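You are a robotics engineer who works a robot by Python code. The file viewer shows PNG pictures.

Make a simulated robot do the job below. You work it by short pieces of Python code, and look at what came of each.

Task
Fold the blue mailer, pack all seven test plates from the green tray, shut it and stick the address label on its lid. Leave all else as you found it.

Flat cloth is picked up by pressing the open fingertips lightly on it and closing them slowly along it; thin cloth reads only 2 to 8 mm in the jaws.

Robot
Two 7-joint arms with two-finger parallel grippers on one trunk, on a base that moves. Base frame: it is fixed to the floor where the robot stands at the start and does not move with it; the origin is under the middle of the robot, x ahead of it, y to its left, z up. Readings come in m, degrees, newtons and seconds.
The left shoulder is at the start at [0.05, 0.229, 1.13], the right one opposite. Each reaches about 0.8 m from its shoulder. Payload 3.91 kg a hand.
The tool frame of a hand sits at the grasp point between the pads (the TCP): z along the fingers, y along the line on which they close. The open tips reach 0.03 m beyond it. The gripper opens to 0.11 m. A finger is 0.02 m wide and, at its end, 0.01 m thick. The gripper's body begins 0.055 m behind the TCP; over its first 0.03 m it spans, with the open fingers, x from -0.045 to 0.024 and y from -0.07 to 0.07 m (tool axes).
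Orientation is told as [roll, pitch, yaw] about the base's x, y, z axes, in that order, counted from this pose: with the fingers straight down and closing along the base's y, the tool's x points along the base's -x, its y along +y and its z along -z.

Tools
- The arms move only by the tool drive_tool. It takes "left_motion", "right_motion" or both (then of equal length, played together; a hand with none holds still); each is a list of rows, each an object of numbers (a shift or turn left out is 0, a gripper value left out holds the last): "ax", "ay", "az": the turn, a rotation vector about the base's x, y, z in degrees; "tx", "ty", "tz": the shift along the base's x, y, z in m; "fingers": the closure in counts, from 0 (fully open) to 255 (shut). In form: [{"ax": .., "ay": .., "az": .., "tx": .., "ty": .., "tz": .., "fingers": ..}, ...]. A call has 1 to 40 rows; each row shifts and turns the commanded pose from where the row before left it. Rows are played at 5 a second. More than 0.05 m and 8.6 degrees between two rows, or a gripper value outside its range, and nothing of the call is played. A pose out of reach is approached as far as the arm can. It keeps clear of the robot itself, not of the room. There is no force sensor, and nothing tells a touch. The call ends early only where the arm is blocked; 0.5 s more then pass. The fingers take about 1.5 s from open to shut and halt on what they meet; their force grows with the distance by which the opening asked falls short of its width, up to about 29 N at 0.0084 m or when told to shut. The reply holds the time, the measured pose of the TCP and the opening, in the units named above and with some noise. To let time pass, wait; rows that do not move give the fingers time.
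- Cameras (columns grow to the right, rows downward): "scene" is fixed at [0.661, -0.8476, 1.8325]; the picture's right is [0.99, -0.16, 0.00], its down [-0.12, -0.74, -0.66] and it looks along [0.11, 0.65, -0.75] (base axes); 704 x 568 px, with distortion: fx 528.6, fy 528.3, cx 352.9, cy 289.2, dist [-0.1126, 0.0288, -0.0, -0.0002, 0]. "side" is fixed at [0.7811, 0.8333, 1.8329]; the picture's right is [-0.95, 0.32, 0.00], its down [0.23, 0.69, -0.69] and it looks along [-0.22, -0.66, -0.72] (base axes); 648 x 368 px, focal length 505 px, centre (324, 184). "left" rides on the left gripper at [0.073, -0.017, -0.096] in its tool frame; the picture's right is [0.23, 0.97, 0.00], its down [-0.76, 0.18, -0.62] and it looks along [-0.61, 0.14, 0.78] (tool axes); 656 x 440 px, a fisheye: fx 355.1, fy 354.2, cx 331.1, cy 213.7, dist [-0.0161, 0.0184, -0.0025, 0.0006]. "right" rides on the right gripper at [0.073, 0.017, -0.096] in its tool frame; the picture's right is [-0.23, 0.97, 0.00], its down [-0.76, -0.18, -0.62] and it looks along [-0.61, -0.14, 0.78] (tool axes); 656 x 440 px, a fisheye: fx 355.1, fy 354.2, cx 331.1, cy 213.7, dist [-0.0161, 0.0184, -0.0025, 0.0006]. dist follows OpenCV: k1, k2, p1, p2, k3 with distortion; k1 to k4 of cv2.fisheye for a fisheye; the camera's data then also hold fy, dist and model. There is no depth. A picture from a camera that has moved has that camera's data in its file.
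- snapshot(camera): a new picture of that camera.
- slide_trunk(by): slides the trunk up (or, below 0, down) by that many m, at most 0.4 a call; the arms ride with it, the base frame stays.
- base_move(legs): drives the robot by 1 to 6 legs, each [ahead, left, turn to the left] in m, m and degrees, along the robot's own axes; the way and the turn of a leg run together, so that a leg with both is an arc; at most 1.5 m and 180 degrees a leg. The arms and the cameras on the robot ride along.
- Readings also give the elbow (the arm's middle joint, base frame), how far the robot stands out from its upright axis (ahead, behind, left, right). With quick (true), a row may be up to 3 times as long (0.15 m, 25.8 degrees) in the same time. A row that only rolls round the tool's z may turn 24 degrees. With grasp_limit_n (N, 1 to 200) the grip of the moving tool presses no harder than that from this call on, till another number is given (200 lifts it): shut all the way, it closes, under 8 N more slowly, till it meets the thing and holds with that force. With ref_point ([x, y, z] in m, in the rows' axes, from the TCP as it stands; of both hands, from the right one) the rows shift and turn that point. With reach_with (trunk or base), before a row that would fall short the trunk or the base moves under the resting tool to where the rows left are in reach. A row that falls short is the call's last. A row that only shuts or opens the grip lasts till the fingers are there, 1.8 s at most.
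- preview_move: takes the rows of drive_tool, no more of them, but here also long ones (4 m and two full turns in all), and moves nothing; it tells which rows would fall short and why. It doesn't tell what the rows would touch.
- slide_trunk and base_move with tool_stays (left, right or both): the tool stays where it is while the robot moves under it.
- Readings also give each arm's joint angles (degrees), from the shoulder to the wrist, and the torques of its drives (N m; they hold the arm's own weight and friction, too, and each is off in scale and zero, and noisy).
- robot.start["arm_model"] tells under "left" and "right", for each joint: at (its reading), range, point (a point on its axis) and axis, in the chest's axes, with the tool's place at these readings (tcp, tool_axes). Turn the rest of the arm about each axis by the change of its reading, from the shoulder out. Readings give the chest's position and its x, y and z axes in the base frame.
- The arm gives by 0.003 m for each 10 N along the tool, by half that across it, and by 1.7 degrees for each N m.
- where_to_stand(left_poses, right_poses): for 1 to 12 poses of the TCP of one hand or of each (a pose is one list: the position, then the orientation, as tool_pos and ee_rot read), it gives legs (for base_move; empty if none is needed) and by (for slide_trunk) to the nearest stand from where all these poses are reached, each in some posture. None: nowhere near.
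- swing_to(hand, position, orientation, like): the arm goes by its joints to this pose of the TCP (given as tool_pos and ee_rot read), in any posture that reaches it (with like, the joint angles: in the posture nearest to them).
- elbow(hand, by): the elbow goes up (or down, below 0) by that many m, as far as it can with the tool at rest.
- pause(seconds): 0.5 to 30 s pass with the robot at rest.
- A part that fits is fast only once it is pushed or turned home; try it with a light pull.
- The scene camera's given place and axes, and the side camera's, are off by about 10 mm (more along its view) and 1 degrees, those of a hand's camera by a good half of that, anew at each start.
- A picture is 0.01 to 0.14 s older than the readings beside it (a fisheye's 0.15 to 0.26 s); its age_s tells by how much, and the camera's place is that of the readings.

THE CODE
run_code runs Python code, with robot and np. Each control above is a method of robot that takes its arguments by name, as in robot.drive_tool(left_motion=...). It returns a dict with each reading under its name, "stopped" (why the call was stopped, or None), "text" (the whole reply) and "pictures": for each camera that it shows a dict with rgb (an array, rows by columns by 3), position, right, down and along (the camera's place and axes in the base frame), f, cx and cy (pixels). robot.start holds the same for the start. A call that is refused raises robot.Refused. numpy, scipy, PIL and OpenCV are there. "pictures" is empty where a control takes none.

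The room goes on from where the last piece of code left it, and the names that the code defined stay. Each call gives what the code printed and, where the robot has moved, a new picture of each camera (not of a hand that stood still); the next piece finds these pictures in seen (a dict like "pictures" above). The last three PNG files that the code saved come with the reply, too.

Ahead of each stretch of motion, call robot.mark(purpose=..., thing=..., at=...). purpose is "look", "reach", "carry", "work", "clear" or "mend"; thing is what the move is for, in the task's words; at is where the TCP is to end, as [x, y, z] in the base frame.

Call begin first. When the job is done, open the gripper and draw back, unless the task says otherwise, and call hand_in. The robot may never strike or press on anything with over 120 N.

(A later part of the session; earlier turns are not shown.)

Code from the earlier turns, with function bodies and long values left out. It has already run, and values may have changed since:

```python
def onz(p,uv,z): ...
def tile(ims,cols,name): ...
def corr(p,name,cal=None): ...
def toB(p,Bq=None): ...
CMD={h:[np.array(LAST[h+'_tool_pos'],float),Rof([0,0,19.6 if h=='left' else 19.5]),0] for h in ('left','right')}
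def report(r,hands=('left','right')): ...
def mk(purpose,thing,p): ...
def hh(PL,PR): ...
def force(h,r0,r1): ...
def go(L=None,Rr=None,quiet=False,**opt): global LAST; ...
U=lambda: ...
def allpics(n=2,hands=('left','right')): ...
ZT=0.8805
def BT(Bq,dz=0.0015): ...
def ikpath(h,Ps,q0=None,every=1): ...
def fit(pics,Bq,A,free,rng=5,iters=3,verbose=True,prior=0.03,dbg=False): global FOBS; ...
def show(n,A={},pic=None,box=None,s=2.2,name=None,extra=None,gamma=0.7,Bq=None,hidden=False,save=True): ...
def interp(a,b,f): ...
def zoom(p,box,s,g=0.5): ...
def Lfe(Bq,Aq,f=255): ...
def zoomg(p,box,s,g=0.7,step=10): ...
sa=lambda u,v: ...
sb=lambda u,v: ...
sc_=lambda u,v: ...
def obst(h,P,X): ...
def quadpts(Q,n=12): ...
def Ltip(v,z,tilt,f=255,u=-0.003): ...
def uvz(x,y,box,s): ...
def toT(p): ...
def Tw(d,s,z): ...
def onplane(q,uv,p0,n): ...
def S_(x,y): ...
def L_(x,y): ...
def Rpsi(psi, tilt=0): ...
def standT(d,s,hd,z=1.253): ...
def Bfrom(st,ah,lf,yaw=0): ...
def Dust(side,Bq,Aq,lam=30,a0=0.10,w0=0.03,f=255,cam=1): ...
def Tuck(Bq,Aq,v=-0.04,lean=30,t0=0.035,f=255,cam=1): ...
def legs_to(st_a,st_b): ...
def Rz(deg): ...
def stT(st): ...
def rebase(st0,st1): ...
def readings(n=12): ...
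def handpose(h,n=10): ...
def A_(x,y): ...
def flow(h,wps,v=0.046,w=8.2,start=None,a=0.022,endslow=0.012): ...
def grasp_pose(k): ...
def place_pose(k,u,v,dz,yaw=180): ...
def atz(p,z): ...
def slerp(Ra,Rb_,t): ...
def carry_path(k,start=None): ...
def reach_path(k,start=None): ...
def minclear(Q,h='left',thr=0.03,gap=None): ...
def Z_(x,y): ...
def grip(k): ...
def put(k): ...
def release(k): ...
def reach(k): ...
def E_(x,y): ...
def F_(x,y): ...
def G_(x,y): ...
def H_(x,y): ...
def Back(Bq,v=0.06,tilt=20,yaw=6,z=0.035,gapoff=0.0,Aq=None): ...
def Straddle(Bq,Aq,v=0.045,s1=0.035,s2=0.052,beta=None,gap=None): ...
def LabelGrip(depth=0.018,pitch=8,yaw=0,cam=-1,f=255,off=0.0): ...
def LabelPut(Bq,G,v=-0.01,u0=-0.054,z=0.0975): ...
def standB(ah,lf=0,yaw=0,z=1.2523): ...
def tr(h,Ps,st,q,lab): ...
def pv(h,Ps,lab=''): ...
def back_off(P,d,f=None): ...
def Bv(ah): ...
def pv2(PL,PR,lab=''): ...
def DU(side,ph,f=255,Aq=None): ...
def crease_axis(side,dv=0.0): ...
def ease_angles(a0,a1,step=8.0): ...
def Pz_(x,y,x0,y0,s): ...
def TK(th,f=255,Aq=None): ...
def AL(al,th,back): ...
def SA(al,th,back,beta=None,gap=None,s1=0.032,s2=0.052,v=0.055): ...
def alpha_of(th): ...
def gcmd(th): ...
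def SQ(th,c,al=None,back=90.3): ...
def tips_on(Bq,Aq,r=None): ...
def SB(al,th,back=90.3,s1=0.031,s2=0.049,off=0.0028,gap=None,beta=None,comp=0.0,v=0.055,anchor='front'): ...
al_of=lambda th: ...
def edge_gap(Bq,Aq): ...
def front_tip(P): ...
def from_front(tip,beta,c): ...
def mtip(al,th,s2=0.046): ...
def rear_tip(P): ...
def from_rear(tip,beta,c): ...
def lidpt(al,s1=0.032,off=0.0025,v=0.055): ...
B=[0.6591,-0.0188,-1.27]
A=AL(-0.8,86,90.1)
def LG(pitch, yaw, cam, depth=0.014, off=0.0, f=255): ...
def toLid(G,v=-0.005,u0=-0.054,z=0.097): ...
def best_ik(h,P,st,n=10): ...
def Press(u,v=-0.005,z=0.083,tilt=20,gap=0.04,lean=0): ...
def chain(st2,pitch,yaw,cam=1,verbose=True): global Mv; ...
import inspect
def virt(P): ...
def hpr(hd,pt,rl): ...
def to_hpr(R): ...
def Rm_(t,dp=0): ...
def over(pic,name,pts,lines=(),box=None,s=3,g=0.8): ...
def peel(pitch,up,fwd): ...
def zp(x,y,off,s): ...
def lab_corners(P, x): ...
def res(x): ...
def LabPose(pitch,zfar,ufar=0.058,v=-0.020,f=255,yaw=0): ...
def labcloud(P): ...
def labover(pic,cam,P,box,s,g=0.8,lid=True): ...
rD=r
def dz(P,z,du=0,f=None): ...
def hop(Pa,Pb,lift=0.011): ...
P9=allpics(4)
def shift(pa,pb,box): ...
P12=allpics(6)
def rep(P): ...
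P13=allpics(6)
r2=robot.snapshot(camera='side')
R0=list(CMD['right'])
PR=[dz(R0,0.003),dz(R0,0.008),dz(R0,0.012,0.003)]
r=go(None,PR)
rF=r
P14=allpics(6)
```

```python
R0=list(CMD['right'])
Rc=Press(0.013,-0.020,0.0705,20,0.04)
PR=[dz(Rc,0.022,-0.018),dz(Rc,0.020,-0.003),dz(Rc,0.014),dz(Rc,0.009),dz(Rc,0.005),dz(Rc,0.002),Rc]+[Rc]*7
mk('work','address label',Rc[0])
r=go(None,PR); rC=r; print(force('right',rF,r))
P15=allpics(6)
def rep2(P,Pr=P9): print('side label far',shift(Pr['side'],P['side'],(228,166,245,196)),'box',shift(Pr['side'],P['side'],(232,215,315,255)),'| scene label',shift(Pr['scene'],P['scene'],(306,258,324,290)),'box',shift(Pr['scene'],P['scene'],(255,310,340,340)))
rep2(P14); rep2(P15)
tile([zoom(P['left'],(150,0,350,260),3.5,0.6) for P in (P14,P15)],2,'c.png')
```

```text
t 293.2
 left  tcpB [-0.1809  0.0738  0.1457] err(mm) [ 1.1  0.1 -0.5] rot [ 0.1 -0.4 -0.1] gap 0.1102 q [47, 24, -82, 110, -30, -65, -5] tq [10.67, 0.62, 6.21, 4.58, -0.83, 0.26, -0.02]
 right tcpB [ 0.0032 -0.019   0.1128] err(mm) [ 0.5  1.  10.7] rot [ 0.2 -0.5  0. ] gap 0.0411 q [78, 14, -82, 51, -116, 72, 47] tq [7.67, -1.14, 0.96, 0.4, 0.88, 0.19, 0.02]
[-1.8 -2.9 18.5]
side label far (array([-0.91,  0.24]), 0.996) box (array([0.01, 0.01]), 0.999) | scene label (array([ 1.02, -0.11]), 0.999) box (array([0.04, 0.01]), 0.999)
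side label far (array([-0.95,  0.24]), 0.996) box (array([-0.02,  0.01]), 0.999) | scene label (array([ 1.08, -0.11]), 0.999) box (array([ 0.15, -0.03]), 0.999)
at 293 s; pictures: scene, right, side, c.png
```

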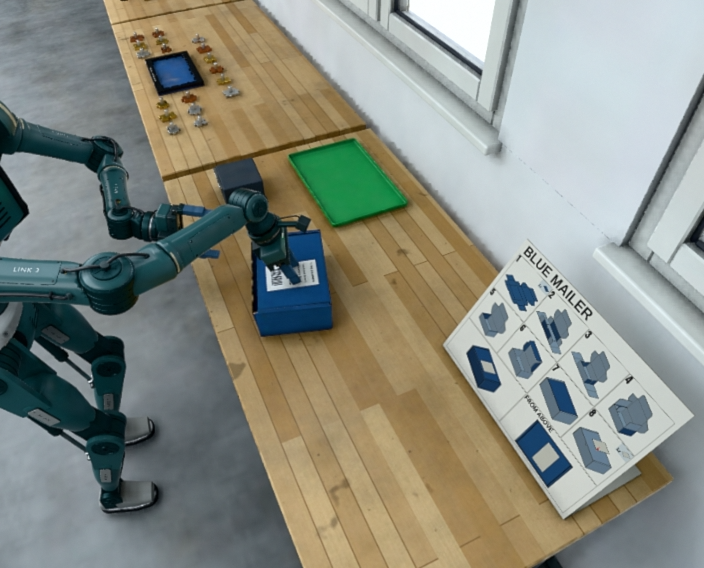

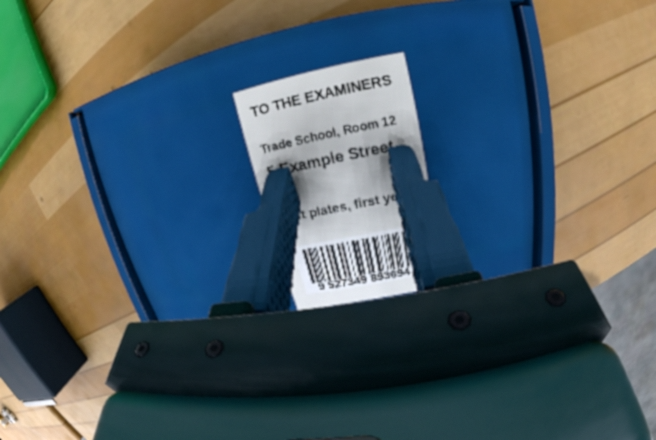

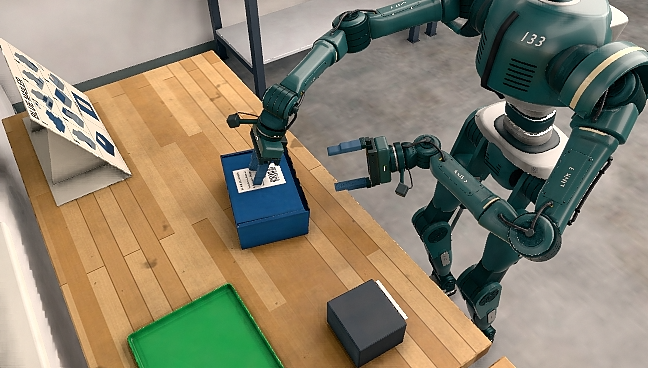

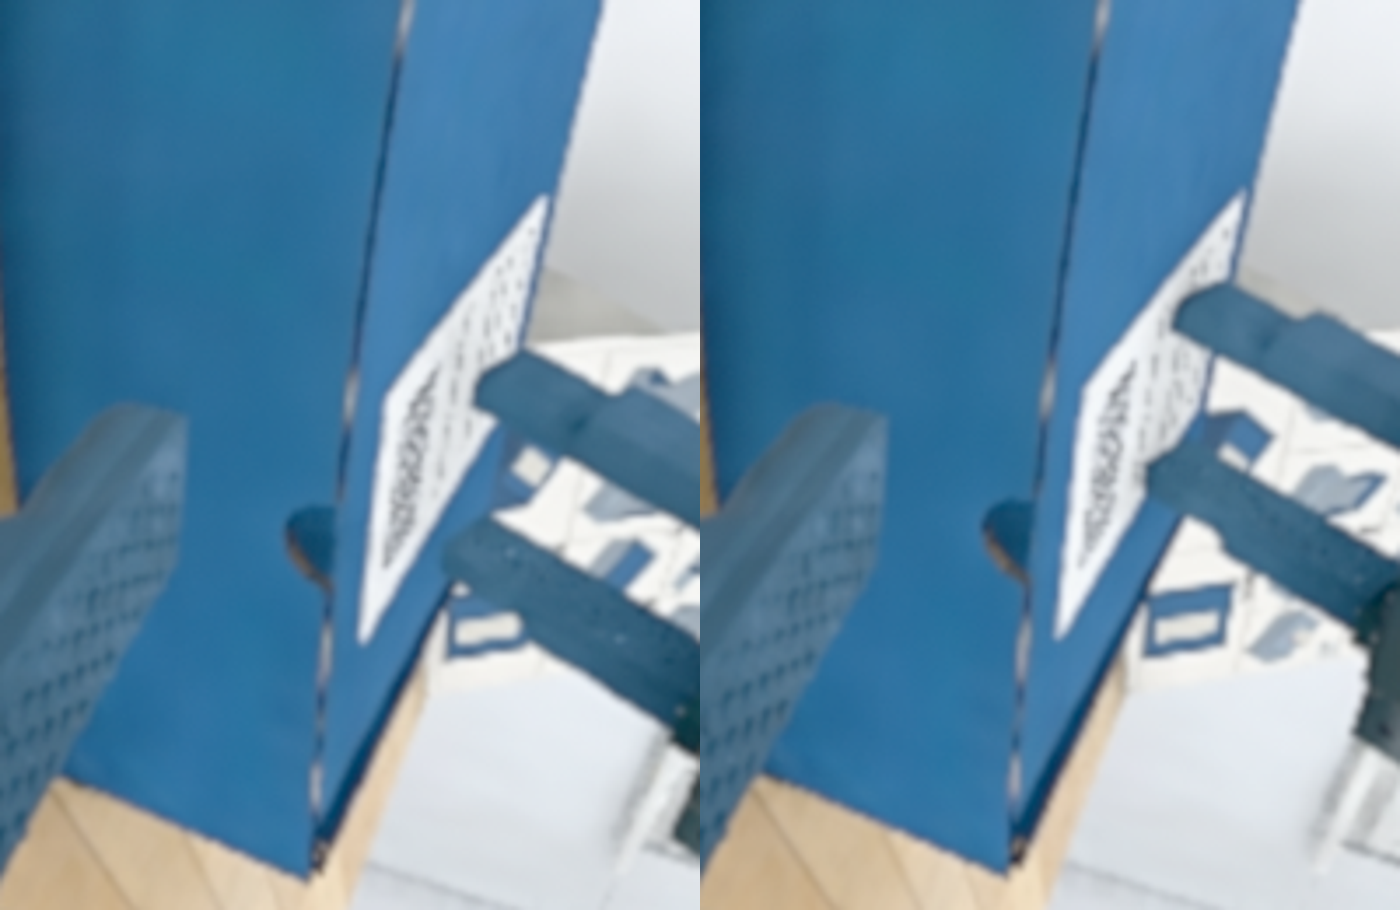

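```python
R0=list(CMD['right'])
PR=[dz(R0,0.005),dz(R0,0.009),dz(R0,0.009,-0.003),dz(R0,0.0089,-0.007),dz(R0,0.0088,-0.010)]
mk('work','address label',PR[-1][0])
r=go(None,PR); print(force('right',rF,r))
P16=allpics(6); rep2(P16)
```

```text
t 294.7
 left  tcpB [-0.1798  0.0737  0.1456] err(mm) [ 2.2  0.  -0.6] rot [-0.1 -0.3 -0.1] gap 0.1102 q [47, 24, -82, 110, -30, -65, -5] tq [10.16, 0.54, 6.23, 4.36, -0.84, 0.25, -0.01]
 right tcpB [-0.0055 -0.0194  0.1117] err(mm) [1.8 0.6 0.8] rot [ 0.1 -0.   0. ] gap 0.041 q [78, 16, -82, 55, -117, 73, 49] tq [15.49, -0.15, 3.92, 1.07, 0.17, 0.21, 0.07]
[ 1.  -0.4  4.4]
side label far (array([-0.2 ,  0.02]), 0.999) box (array([-0.06,  0.03]), 0.999) | scene label (array([ 0.21, -0.05]), 0.999) box (array([ 0.04, -0.02]), 0.998)
at 295 s; pictures: scene, right, side
```

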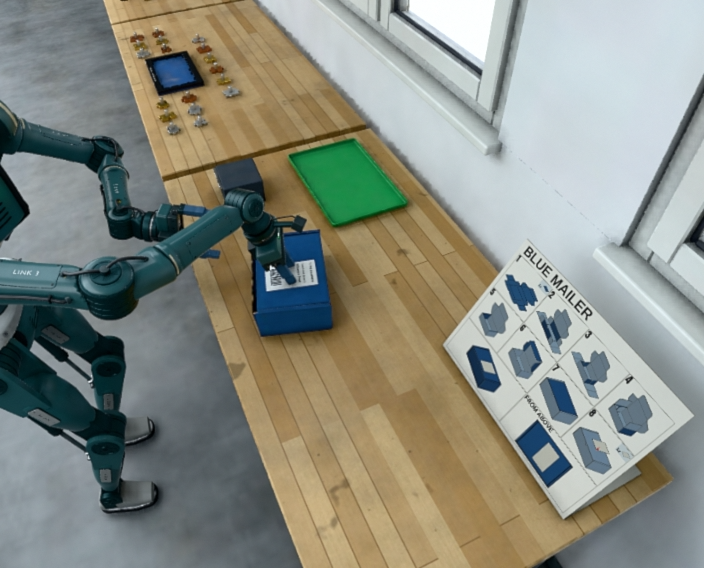

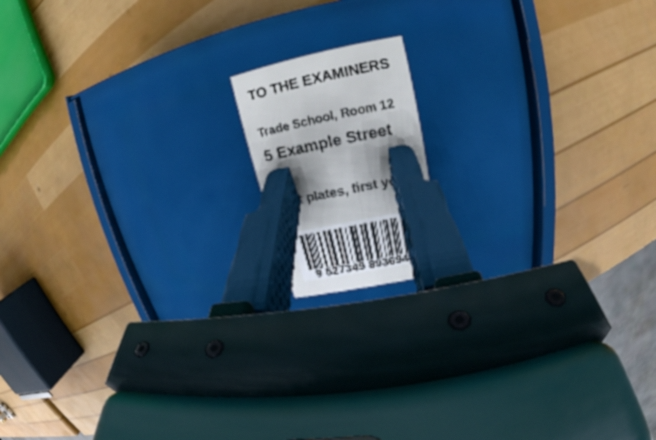

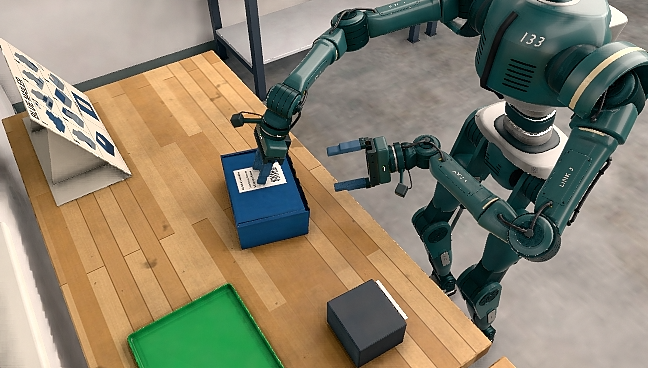

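```python
def Rub(u,gap,pen=0.0018): return Press(u+0.0094,-0.020,0.0812-pen+0.034*u,20,gap)
print(toB(CMD['right'][0]),toB(Rub(-0.006,0.04)[0]))
PA=[Rub(u,g) for u,g in ((-0.016,.04),(-0.030,.04),(-0.042,.04),(-0.048,.036),(-0.049,.02),(-0.046,.008),(-0.034,.008),(-0.018,.008),(-0.002,.008),(0.014,.008),(0.030,.008),(0.043,.008),(0.050,.014),(0.051,.03),(0.049,.042))]
PC=[Rub(u,.042) for u in (0.042,0.030,0.018,0.009,0.005)]
t=pv2([CMD['left']],PA+PC,'rub'); print(ikpath('right',PA,every=3)); print(min(hh(CMD['left'],p)[1] for p in PA[:6]))
assert t.startswith('every')
mk('work','address label',PA[-1][0])
r=go(None,PA); print(force('right',rF,r))
P17=allpics(6)
def rep3(P,Pr=P9): print('side label near',shift(Pr['side'],P['side'],(272,160,292,186)),'box',shift(Pr['side'],P['side'],(232,215,315,255)),'| scene box',shift(Pr['scene'],P['scene'],(255,310,340,340)))
rep3(P17)
labover(P17['side'],'side',LabPose(-1,0.083,ufar=0.058),(200,110,380,260),6).save('b.png')
```

```text
[-0.0073 -0.02    0.1109] [-0.0069 -0.02    0.1108]
rub 20 every row is in reach
[([82, 18, -92, 59, -110, 70, 53], np.float64(0.0)), ([84, 22, -96, 71, -110, 70, 61], np.float64(0.0)), ([85, 20, -97, 66, -108, 69, 58], np.float64(0.0)), ([84, 12, -95, 46, -104, 67, 46], np.float64(0.0)), ([83, -6, -90, 8, -99, 64, 23], np.float64(0.0003))]
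0.034
t 298.7
 left  tcpB [-0.1799  0.0736  0.1455] err(mm) [ 2.1 -0.1 -0.7] rot [-0.1 -0.3 -0.1] gap 0.1102 q [47, 24, -82, 110, -30, -65, -5] tq [10.53, 0.77, 6.23, 4.44, -0.82, 0.25, 0.0]
 right tcpB [ 0.0478 -0.0204  0.1127] err(mm) [-0.4 -0.4  0. ] rot [0.3 0.  0.2] gap 0.042 q [81, -2, -79, 16, -112, 66, 27] tq [18.01, 0.24, 1.36, 0.04, -0.23, -0.15, -0.08]
[-1.6  0.8  2.7]
Traceback (most recent call last):
  File "code193", line 11, in <module>
    rep3(P17)
    ~~~~^^^^^
  File "code193", line 10, in rep3
    def rep3(P,Pr=P9): print('side label near',shift(Pr['side'],P['side'],(272,160,292,186)),'box',shift(Pr['side'],P['side'],(232,215,315,255)),'| scene box',shift(Pr['scene'],P['scene'],(255,310,340,340)))
                                               ~~~~~^^^^^^^^^^^^^^^^^^^^^^^^^^^^^^^^^^^^^^^^
  File "code187", line 5, in shift
    cc,Wm=cv2.findTransformECC(a[y0:y1,x0:x1],b,Wm,cv2.MOTION_TRANSLATION,(3,100,1e-6),None,1)
          ~~~~~~~~~~~~~~~~~~~~^^^^^^^^^^^^^^^^^^^^^^^^^^^^^^^^^^^^^^^^^^^^^^^^^^^^^^^^^^^^^^^^
cv2.error: OpenCV(4.12.0) /io/opencv/modules/video/src/ecc.cpp:589: error: (-7:Iterations do not converge) The algorithm stopped before its convergence. The correlation is going to be minimized. Images may be uncorrelated or non-overlapped in function 'findTransformECC'
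at 299 s; pictures: scene, right, side
```

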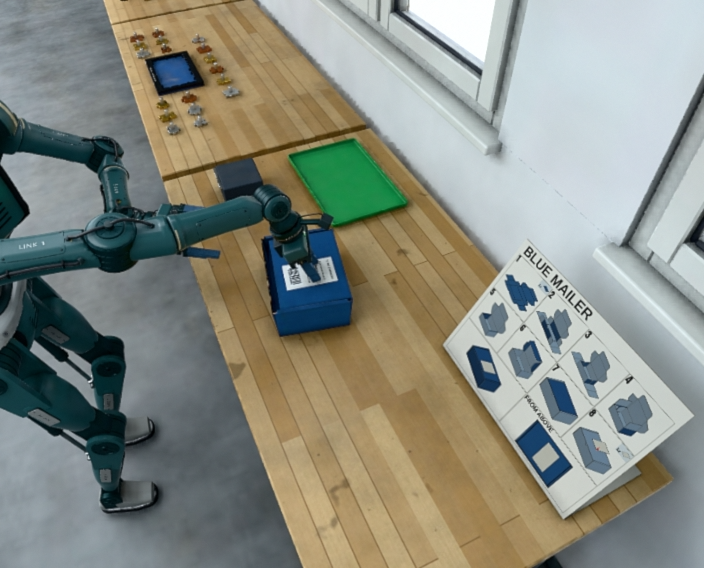

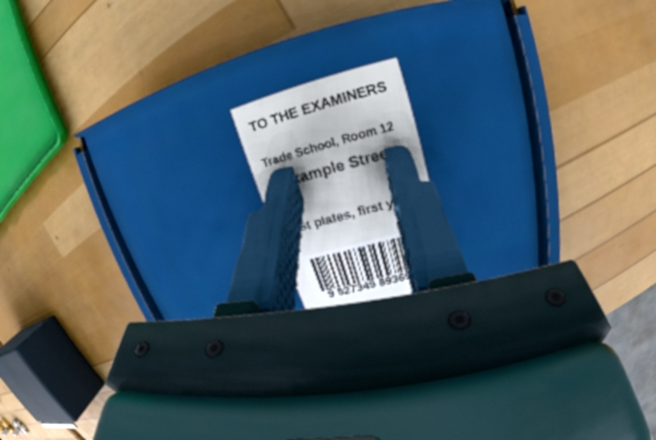

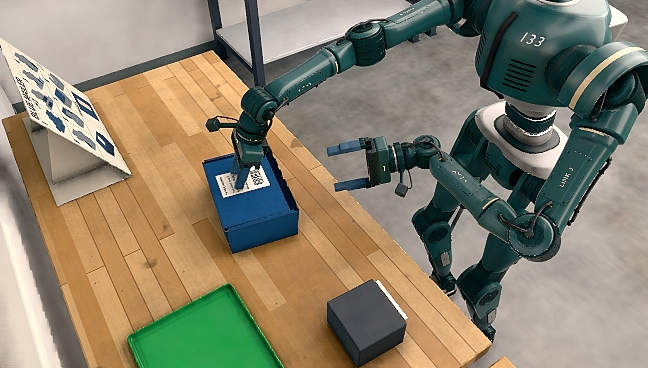

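```python
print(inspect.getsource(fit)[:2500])
tile([zoom(P16['side'],(195,130,325,265),6,0.7),zoom(P17['side'],(195,130,325,265),6,0.7)],2,'a.png')
tile([zoom(P16['scene'],(235,215,365,345),6,0.6),zoom(P17['scene'],(235,215,365,345),6,0.6)],2,'b.png')
tile([zoom(P16['left'],(100,0,400,300),2.6,0.6),zoom(P17['left'],(100,0,400,300),2.6,0.6)],2,'c.png')
```

```text
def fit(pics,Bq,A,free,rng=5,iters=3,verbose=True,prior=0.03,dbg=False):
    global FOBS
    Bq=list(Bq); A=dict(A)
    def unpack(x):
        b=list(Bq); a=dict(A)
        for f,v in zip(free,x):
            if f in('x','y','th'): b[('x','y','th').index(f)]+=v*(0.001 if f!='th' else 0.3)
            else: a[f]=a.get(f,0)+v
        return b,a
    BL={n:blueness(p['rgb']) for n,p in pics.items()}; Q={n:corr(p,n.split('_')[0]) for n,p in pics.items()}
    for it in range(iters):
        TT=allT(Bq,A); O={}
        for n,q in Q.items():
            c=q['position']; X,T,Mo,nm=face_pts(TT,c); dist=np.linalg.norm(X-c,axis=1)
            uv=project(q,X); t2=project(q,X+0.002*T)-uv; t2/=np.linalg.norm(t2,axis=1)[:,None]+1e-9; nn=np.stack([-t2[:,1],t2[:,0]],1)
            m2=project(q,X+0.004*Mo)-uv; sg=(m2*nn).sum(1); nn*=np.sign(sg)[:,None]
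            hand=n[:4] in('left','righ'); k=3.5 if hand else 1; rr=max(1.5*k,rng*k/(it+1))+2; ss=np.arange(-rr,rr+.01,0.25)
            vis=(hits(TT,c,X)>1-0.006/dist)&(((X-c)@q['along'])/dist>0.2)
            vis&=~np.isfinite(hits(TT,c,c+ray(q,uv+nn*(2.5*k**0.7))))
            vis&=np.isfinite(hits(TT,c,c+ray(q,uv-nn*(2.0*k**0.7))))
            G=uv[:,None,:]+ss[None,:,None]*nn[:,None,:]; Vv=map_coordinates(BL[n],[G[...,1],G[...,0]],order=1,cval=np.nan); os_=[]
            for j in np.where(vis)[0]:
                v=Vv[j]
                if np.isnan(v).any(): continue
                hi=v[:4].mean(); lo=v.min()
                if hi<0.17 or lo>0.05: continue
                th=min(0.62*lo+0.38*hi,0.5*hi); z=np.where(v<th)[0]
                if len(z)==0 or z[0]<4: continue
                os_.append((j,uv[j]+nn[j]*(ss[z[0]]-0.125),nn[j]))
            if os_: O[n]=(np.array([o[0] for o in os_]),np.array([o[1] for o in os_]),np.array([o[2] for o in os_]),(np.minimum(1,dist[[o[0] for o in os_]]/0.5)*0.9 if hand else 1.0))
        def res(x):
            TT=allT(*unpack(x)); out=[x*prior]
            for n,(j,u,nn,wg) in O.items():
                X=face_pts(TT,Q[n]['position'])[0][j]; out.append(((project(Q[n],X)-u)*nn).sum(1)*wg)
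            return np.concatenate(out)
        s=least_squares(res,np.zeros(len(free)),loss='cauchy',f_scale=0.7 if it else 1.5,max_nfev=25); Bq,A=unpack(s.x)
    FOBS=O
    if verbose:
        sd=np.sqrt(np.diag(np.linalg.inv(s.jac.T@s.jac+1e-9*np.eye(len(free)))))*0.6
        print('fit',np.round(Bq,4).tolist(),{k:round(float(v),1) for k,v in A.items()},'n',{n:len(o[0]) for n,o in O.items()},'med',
at 299 s; pictures: a.png, b.png, c.png
```

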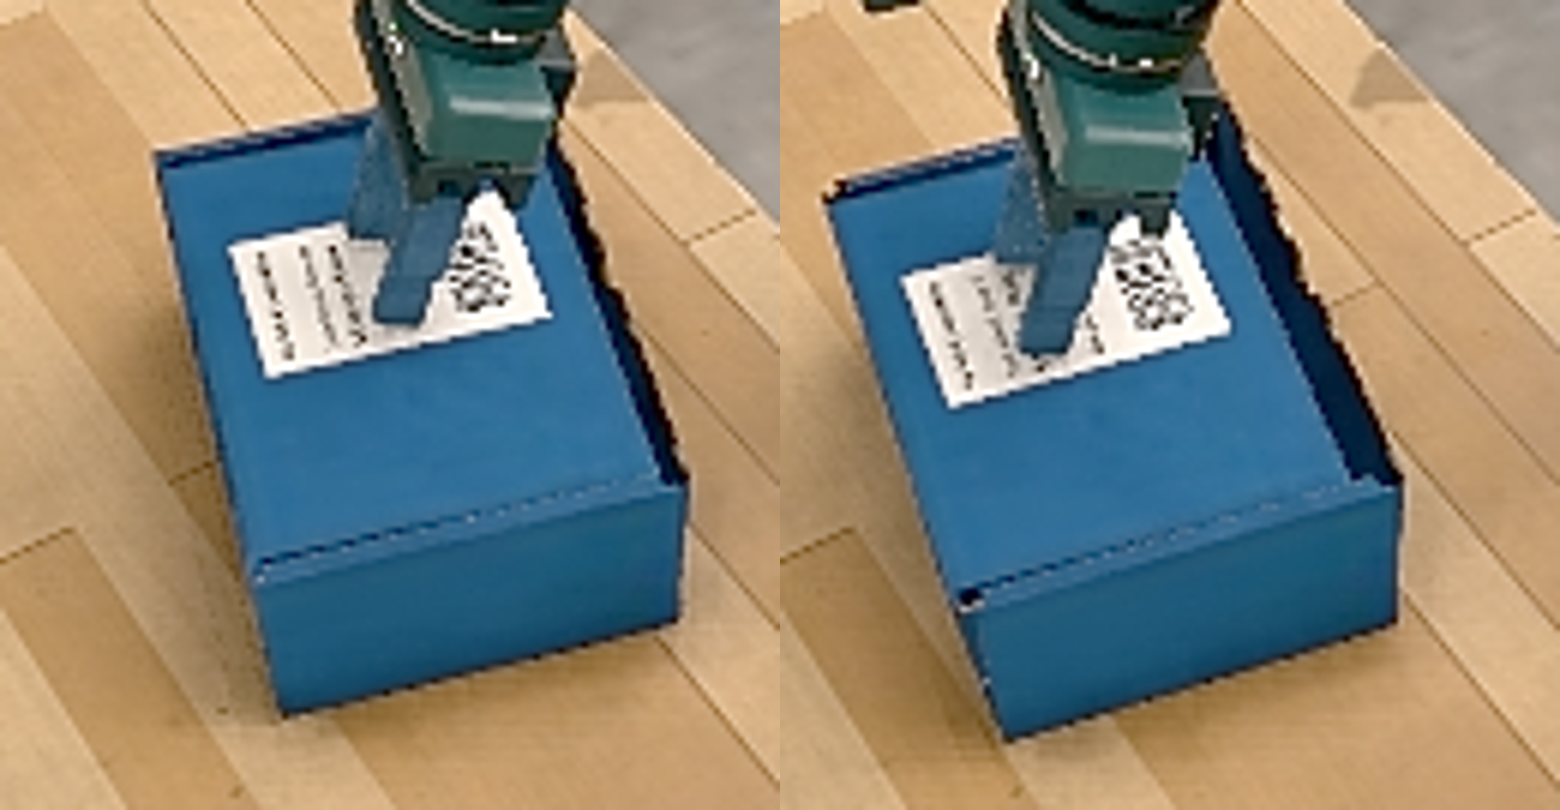

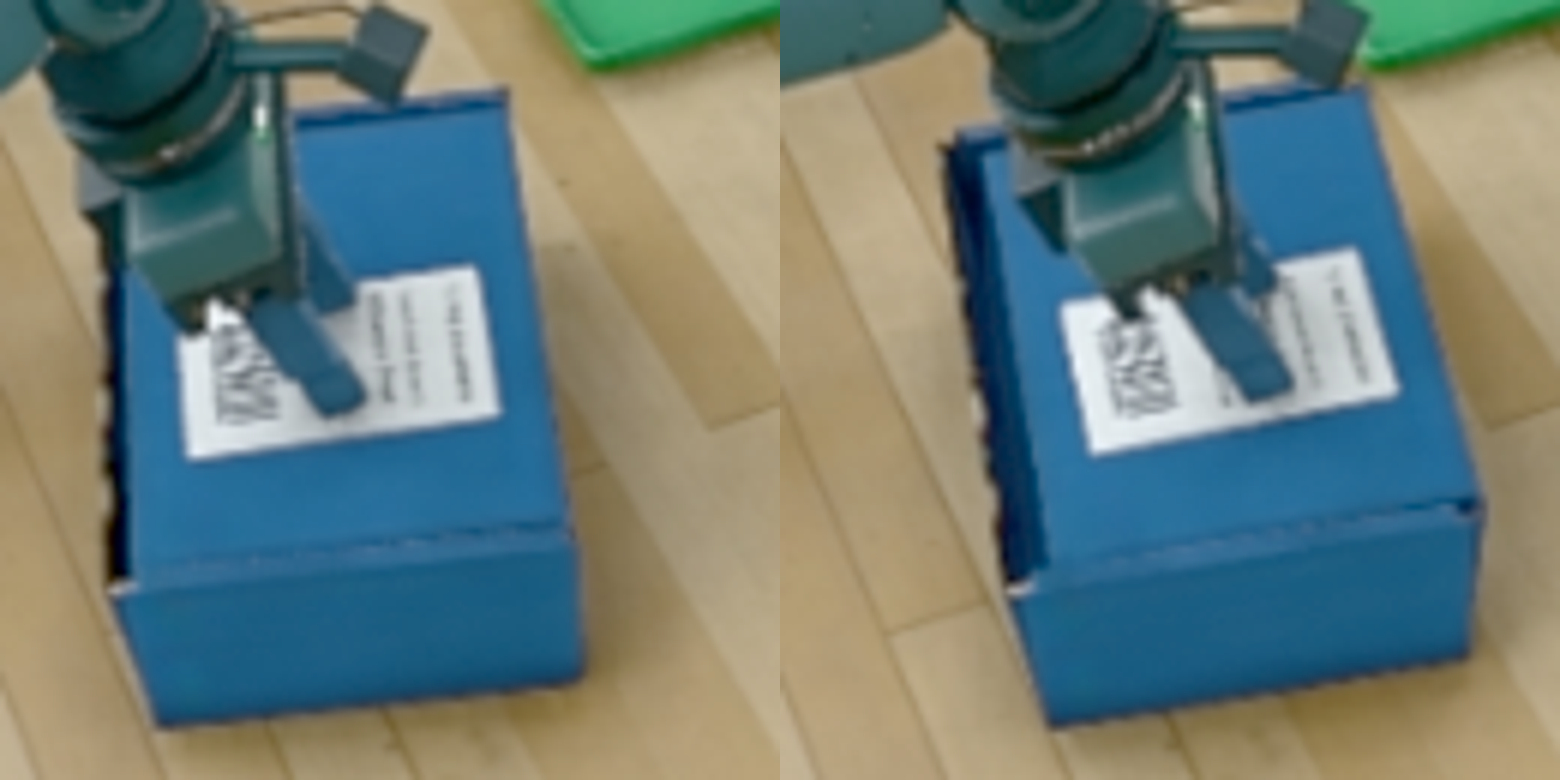

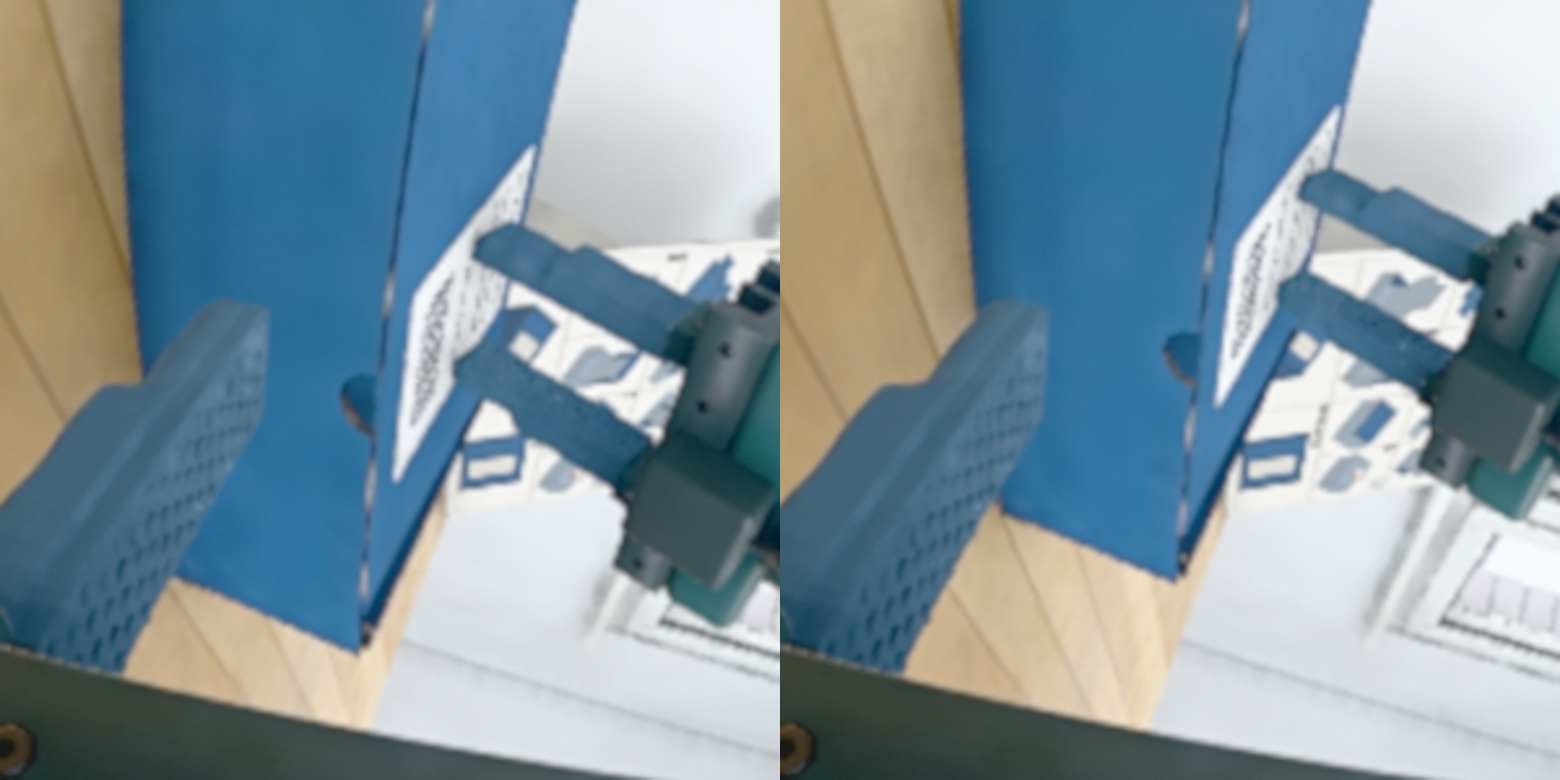

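```python
Bold=list(B); Aold=dict(A)
B1=[B[0]+0.033,B[1]+0.002,B[2]+4.5]; A1=dict(A,back=85,lid=95.5,tuck=83)
B1,A1=fit({k:P17[k] for k in ('scene','side')},B1,A1,['x','y','th','back','front','lid'],rng=6)
B1,A1=fit({k:P17[k] for k in ('scene','side','left','right')},B1,A1,['x','y','th','back','front','lid'],rng=3)
B0_,A0_=fit({k:P16[k] for k in ('scene','side','left','right')},B,A,['x','y','th','back','front','lid'],rng=3)
show('side',A1,pic=P17['side'],Bq=B1,box=(190,130,325,265),s=6,name='a.png')
show('right',A1,pic=P17['right'],Bq=B1,s=2,name='b.png')
```

```text
fit [0.6868, -0.0202, 2.9505] {'front': 89.3, 'back': 80.2, 'feR': 90.0, 'beL': 90.0, 'beR': 90.0, 'outR': 90.0, 'ridR': 90.0, 'inR': 90.0, 'feL': 90.0, 'outL': 90.0, 'ridL': 90.0, 'inL': 90.0, 'lid': 134.4, 'tuck': 83.0, 'duL': 88.0, 'duR': 88.0} n {'scene': 304, 'side': 219} med 0.39 sd {'x': 0.3, 'y': 0.3, 'th': 0.3, 'back': 0.2, 'front': 0.2, 'lid': 0.5}
fit [0.6886, -0.0212, 3.0154] {'front': 88.1, 'back': 81.8, 'feR': 90.0, 'beL': 90.0, 'beR': 90.0, 'outR': 90.0, 'ridR': 90.0, 'inR': 90.0, 'feL': 90.0, 'outL': 90.0, 'ridL': 90.0, 'inL': 90.0, 'lid': 121.9, 'tuck': 83.0, 'duL': 88.0, 'duR': 88.0} n {'scene': 350, 'side': 287, 'left': 148, 'right': 145} med 0.57 sd {'x': 0.3, 'y': 0.2, 'th': 0.2, 'back': 0.2, 'front': 0.3, 'lid': 0.8}
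fit [0.6598, -0.0188, -1.3547] {'front': 85.5, 'back': 90.3, 'feR': 90.0, 'beL': 90.0, 'beR': 90.0, 'outR': 90.0, 'ridR': 90.0, 'inR': 90.0, 'feL': 90.0, 'outL': 90.0, 'ridL': 90.0, 'inL': 90.0, 'lid': 89.4, 'tuck': 86.0, 'duL': 88.0, 'duR': 88.0} n {'scene': 315, 'side': 367, 'left': 223, 'right': 142} med 0.62 sd {'x': 0.2, 'y': 0.2, 'th': 0.2, 'back': 0.2, 'front': 0.2, 'lid': 0.2}
at 299 s; pictures: a.png, b.png
```

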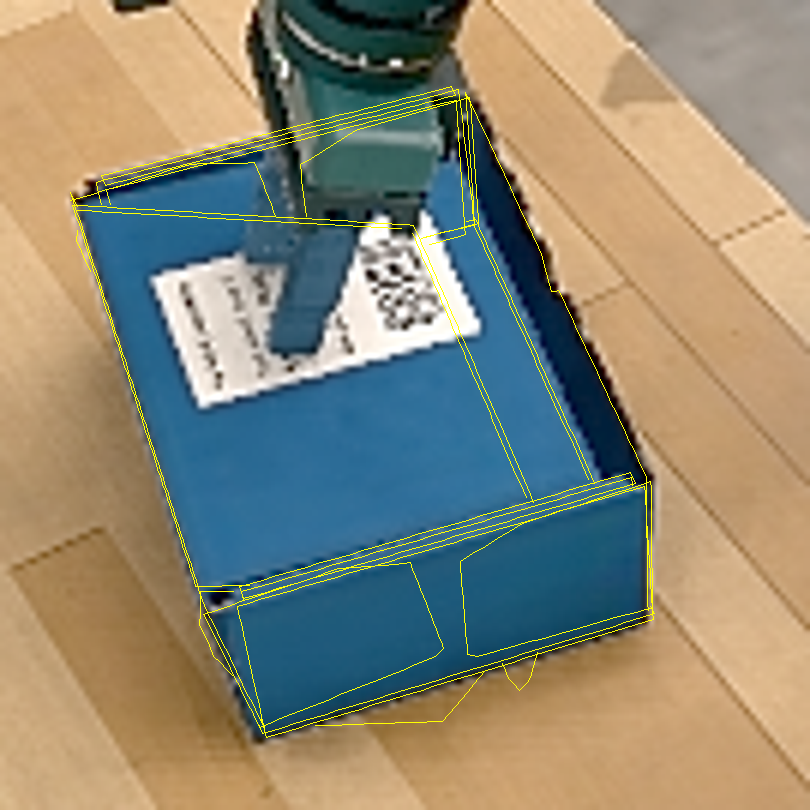

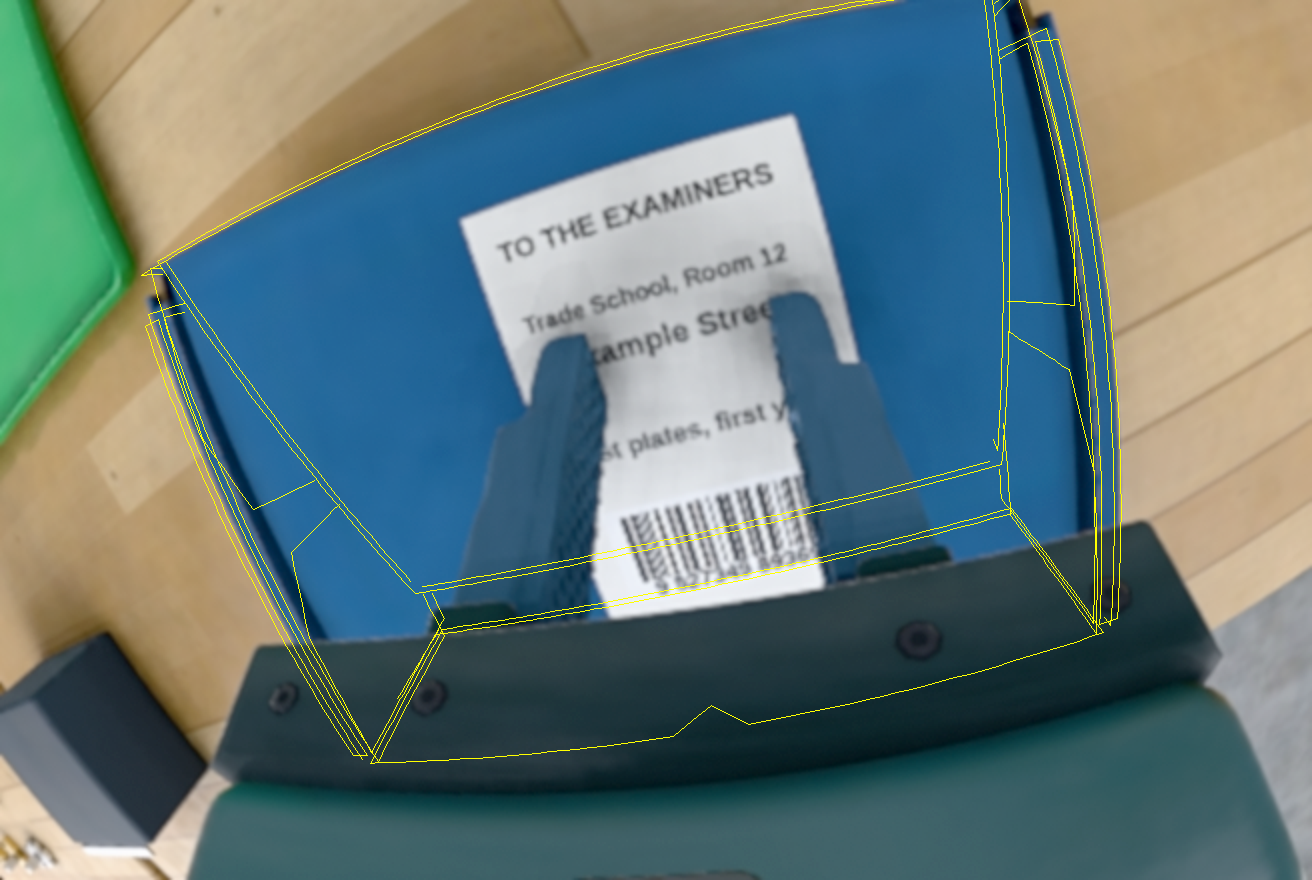

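```python
B1=[0.6895,-0.020,3.0]; A1=dict(A,back=84,lid=96.3,tuck=83,front=85.5)
for k in range(2):
    B1,A1=fit({k:P17[k] for k in ('scene','side','left','right')},B1,A1,['x','y','th','back','front'],rng=3); A1['lid']=180.3-A1['back']
show('side',A1,pic=P17['side'],Bq=B1,box=(190,130,325,265),s=6,name='a.png')
show('right',A1,pic=P17['right'],Bq=B1,s=2,name='b.png')
def inB(X,Bq): return (np.linalg.inv(BT(Bq))@np.r_[X,1])[:3]
def lab_from_side(P,Bq,pts,off,s):
    q=corr(P['side'],'side'); return np.array([inB(onz(q,zp(x,y,off,s),ZT+0.082)[0],Bq) for x,y in pts]).round(4)
print(lab_from_side(P17,B1,[(899-780,276),(951-780,409),(1232-780,331)],(195,130),6))
print(lab_from_side(P16,B,[(227,243),(267,379),(552,317)],(195,130),6))
print(inB(CMD['right'][0]+CMD['right'][1][:,2]*0.03,B1))
```

```text
fit [0.6906, -0.0208, 2.859] {'front': 86.4, 'back': 83.4, 'feR': 90.0, 'beL': 90.0, 'beR': 90.0, 'outR': 90.0, 'ridR': 90.0, 'inR': 90.0, 'feL': 90.0, 'outL': 90.0, 'ridL': 90.0, 'inL': 90.0, 'lid': 96.3, 'tuck': 83.0, 'duL': 88.0, 'duR': 88.0} n {'scene': 324, 'side': 301, 'left': 204, 'right': 147} med 0.52 sd {'x': 0.2, 'y': 0.2, 'th': 0.2, 'back': 0.1, 'front': 0.2}
fit [0.6897, -0.0209, 2.945] {'front': 87.1, 'back': 82.7, 'feR': 90.0, 'beL': 90.0, 'beR': 90.0, 'outR': 90.0, 'ridR': 90.0, 'inR': 90.0, 'feL': 90.0, 'outL': 90.0, 'ridL': 90.0, 'inL': 90.0, 'lid': 96.9, 'tuck': 83.0, 'duL': 88.0, 'duR': 88.0} n {'scene': 368, 'side': 304, 'left': 204, 'right': 146} med 0.62 sd {'x': 0.2, 'y': 0.2, 'th': 0.2, 'back': 0.1, 'front': 0.2}
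[[ 0.0693 -0.0571  0.0805]
 [ 0.0667  0.0216  0.0805]
 [-0.0466  0.0214  0.0805]]
[[ 0.0591 -0.0592  0.0805]
 [ 0.0573  0.0204  0.0805]
 [-0.057   0.0207  0.0805]]
[ 0.0263 -0.0206  0.083 ]
at 299 s; pictures: a.png, b.png
```

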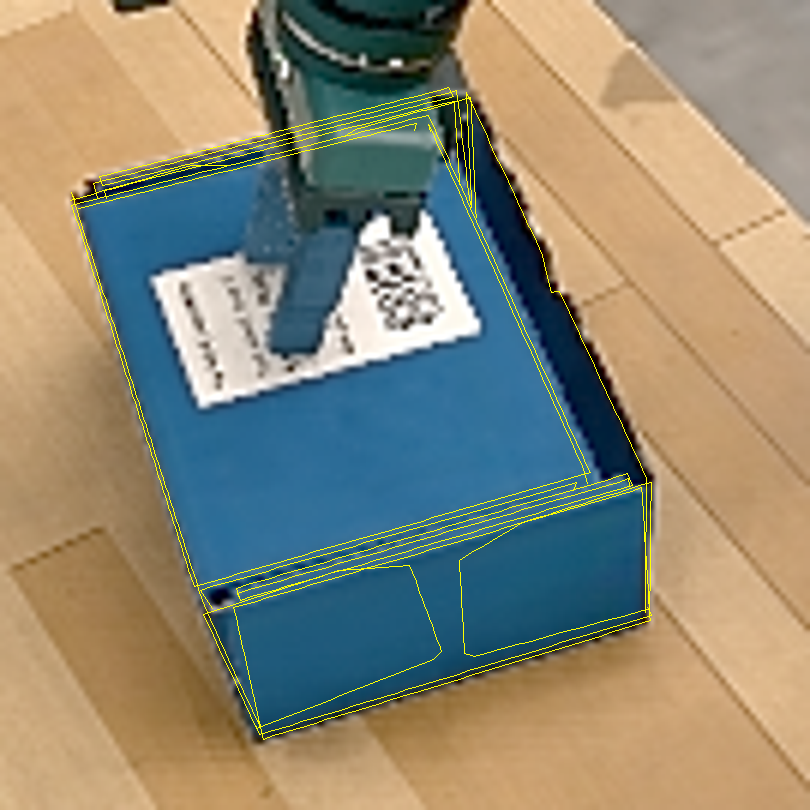

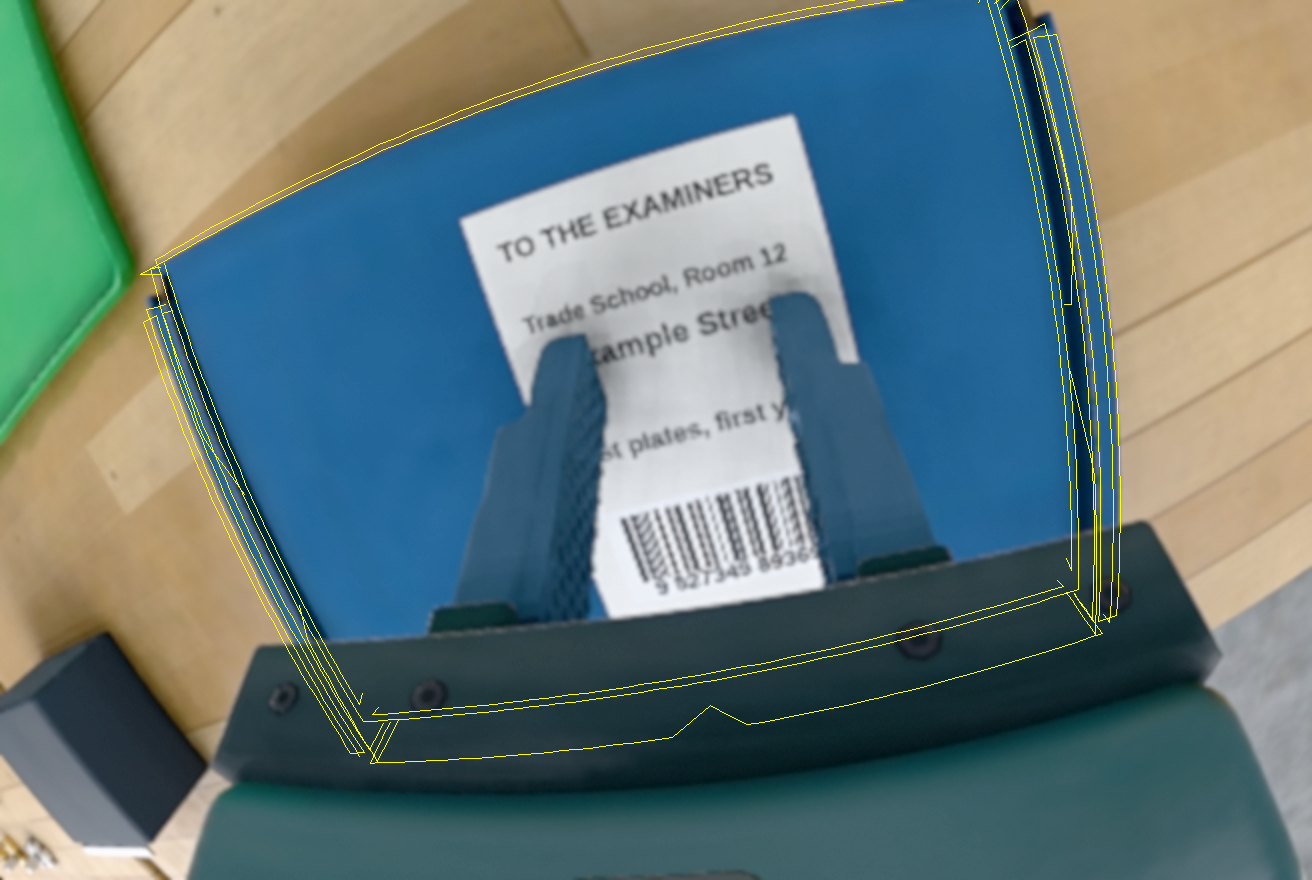

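```python
B[:]=B1; A.update(A1); print(toB(CMD['right'][0]),U())
R0=list(CMD['right'])
PR=[dz(R0,-0.0015,-0.002),dz(R0,-0.0025,-0.006),dz(R0,-0.0028,-0.011),dz(R0,-0.003,-0.015),dz(R0,-0.003,-0.018)]
mk('mend','blue mailer lid',PR[-1][0])
r=go(None,PR); print(force('right',rF,r))
P18=allpics(5)
def refit(P,Bq,Aq,cams=('scene','side','left','right')):
    Bq=list(Bq); Aq=dict(Aq)
    for k in range(2):
        Aq['lid']=180.3-Aq['back']; Bq,Aq=fit({k:P[k] for k in cams},Bq,Aq,['x','y','th','back','front'],rng=4,verbose=False)
    Aq['lid']=180.3-Aq['back']; print(np.round(Bq,4),{k:round(Aq[k],1) for k in('front','back')}); return Bq,Aq
B2,A2=refit(P18,B,dict(A,back=87))
tile([zoom(P17['side'],(195,130,325,265),6,0.7),zoom(P18['side'],(195,130,325,265),6,0.7)],2,'a.png')
```

```text
[ 0.0161 -0.0198  0.1127] [0.9987 0.0514 0.    ]
t 300.1
 left  tcpB [-0.2046  0.0904  0.1455] err(mm) [ 1.9 -0.1 -0.7] rot [-0.1 -0.1 -0.1] gap 0.1102 q [47, 24, -82, 110, -30, -65, -5] tq [10.59, 0.44, 6.29, 4.43, -0.82, 0.21, -0.01]
 right tcpB [-0.002  -0.0195  0.1124] err(mm) [-0.1  0.3  2.7] rot [ 0.2 -0.6 -0.1] gap 0.0421 q [80, 8, -81, 36, -114, 69, 38] tq [12.97, -1.1, 1.95, 0.35, 0.5, 0.75, -0.06]
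[ 2.  -0.5  9.2]
[ 0.6912 -0.0204  2.9847] {'front': 85.7, 'back': 90.3}
at 300 s; pictures: scene, right, side, a.png
```

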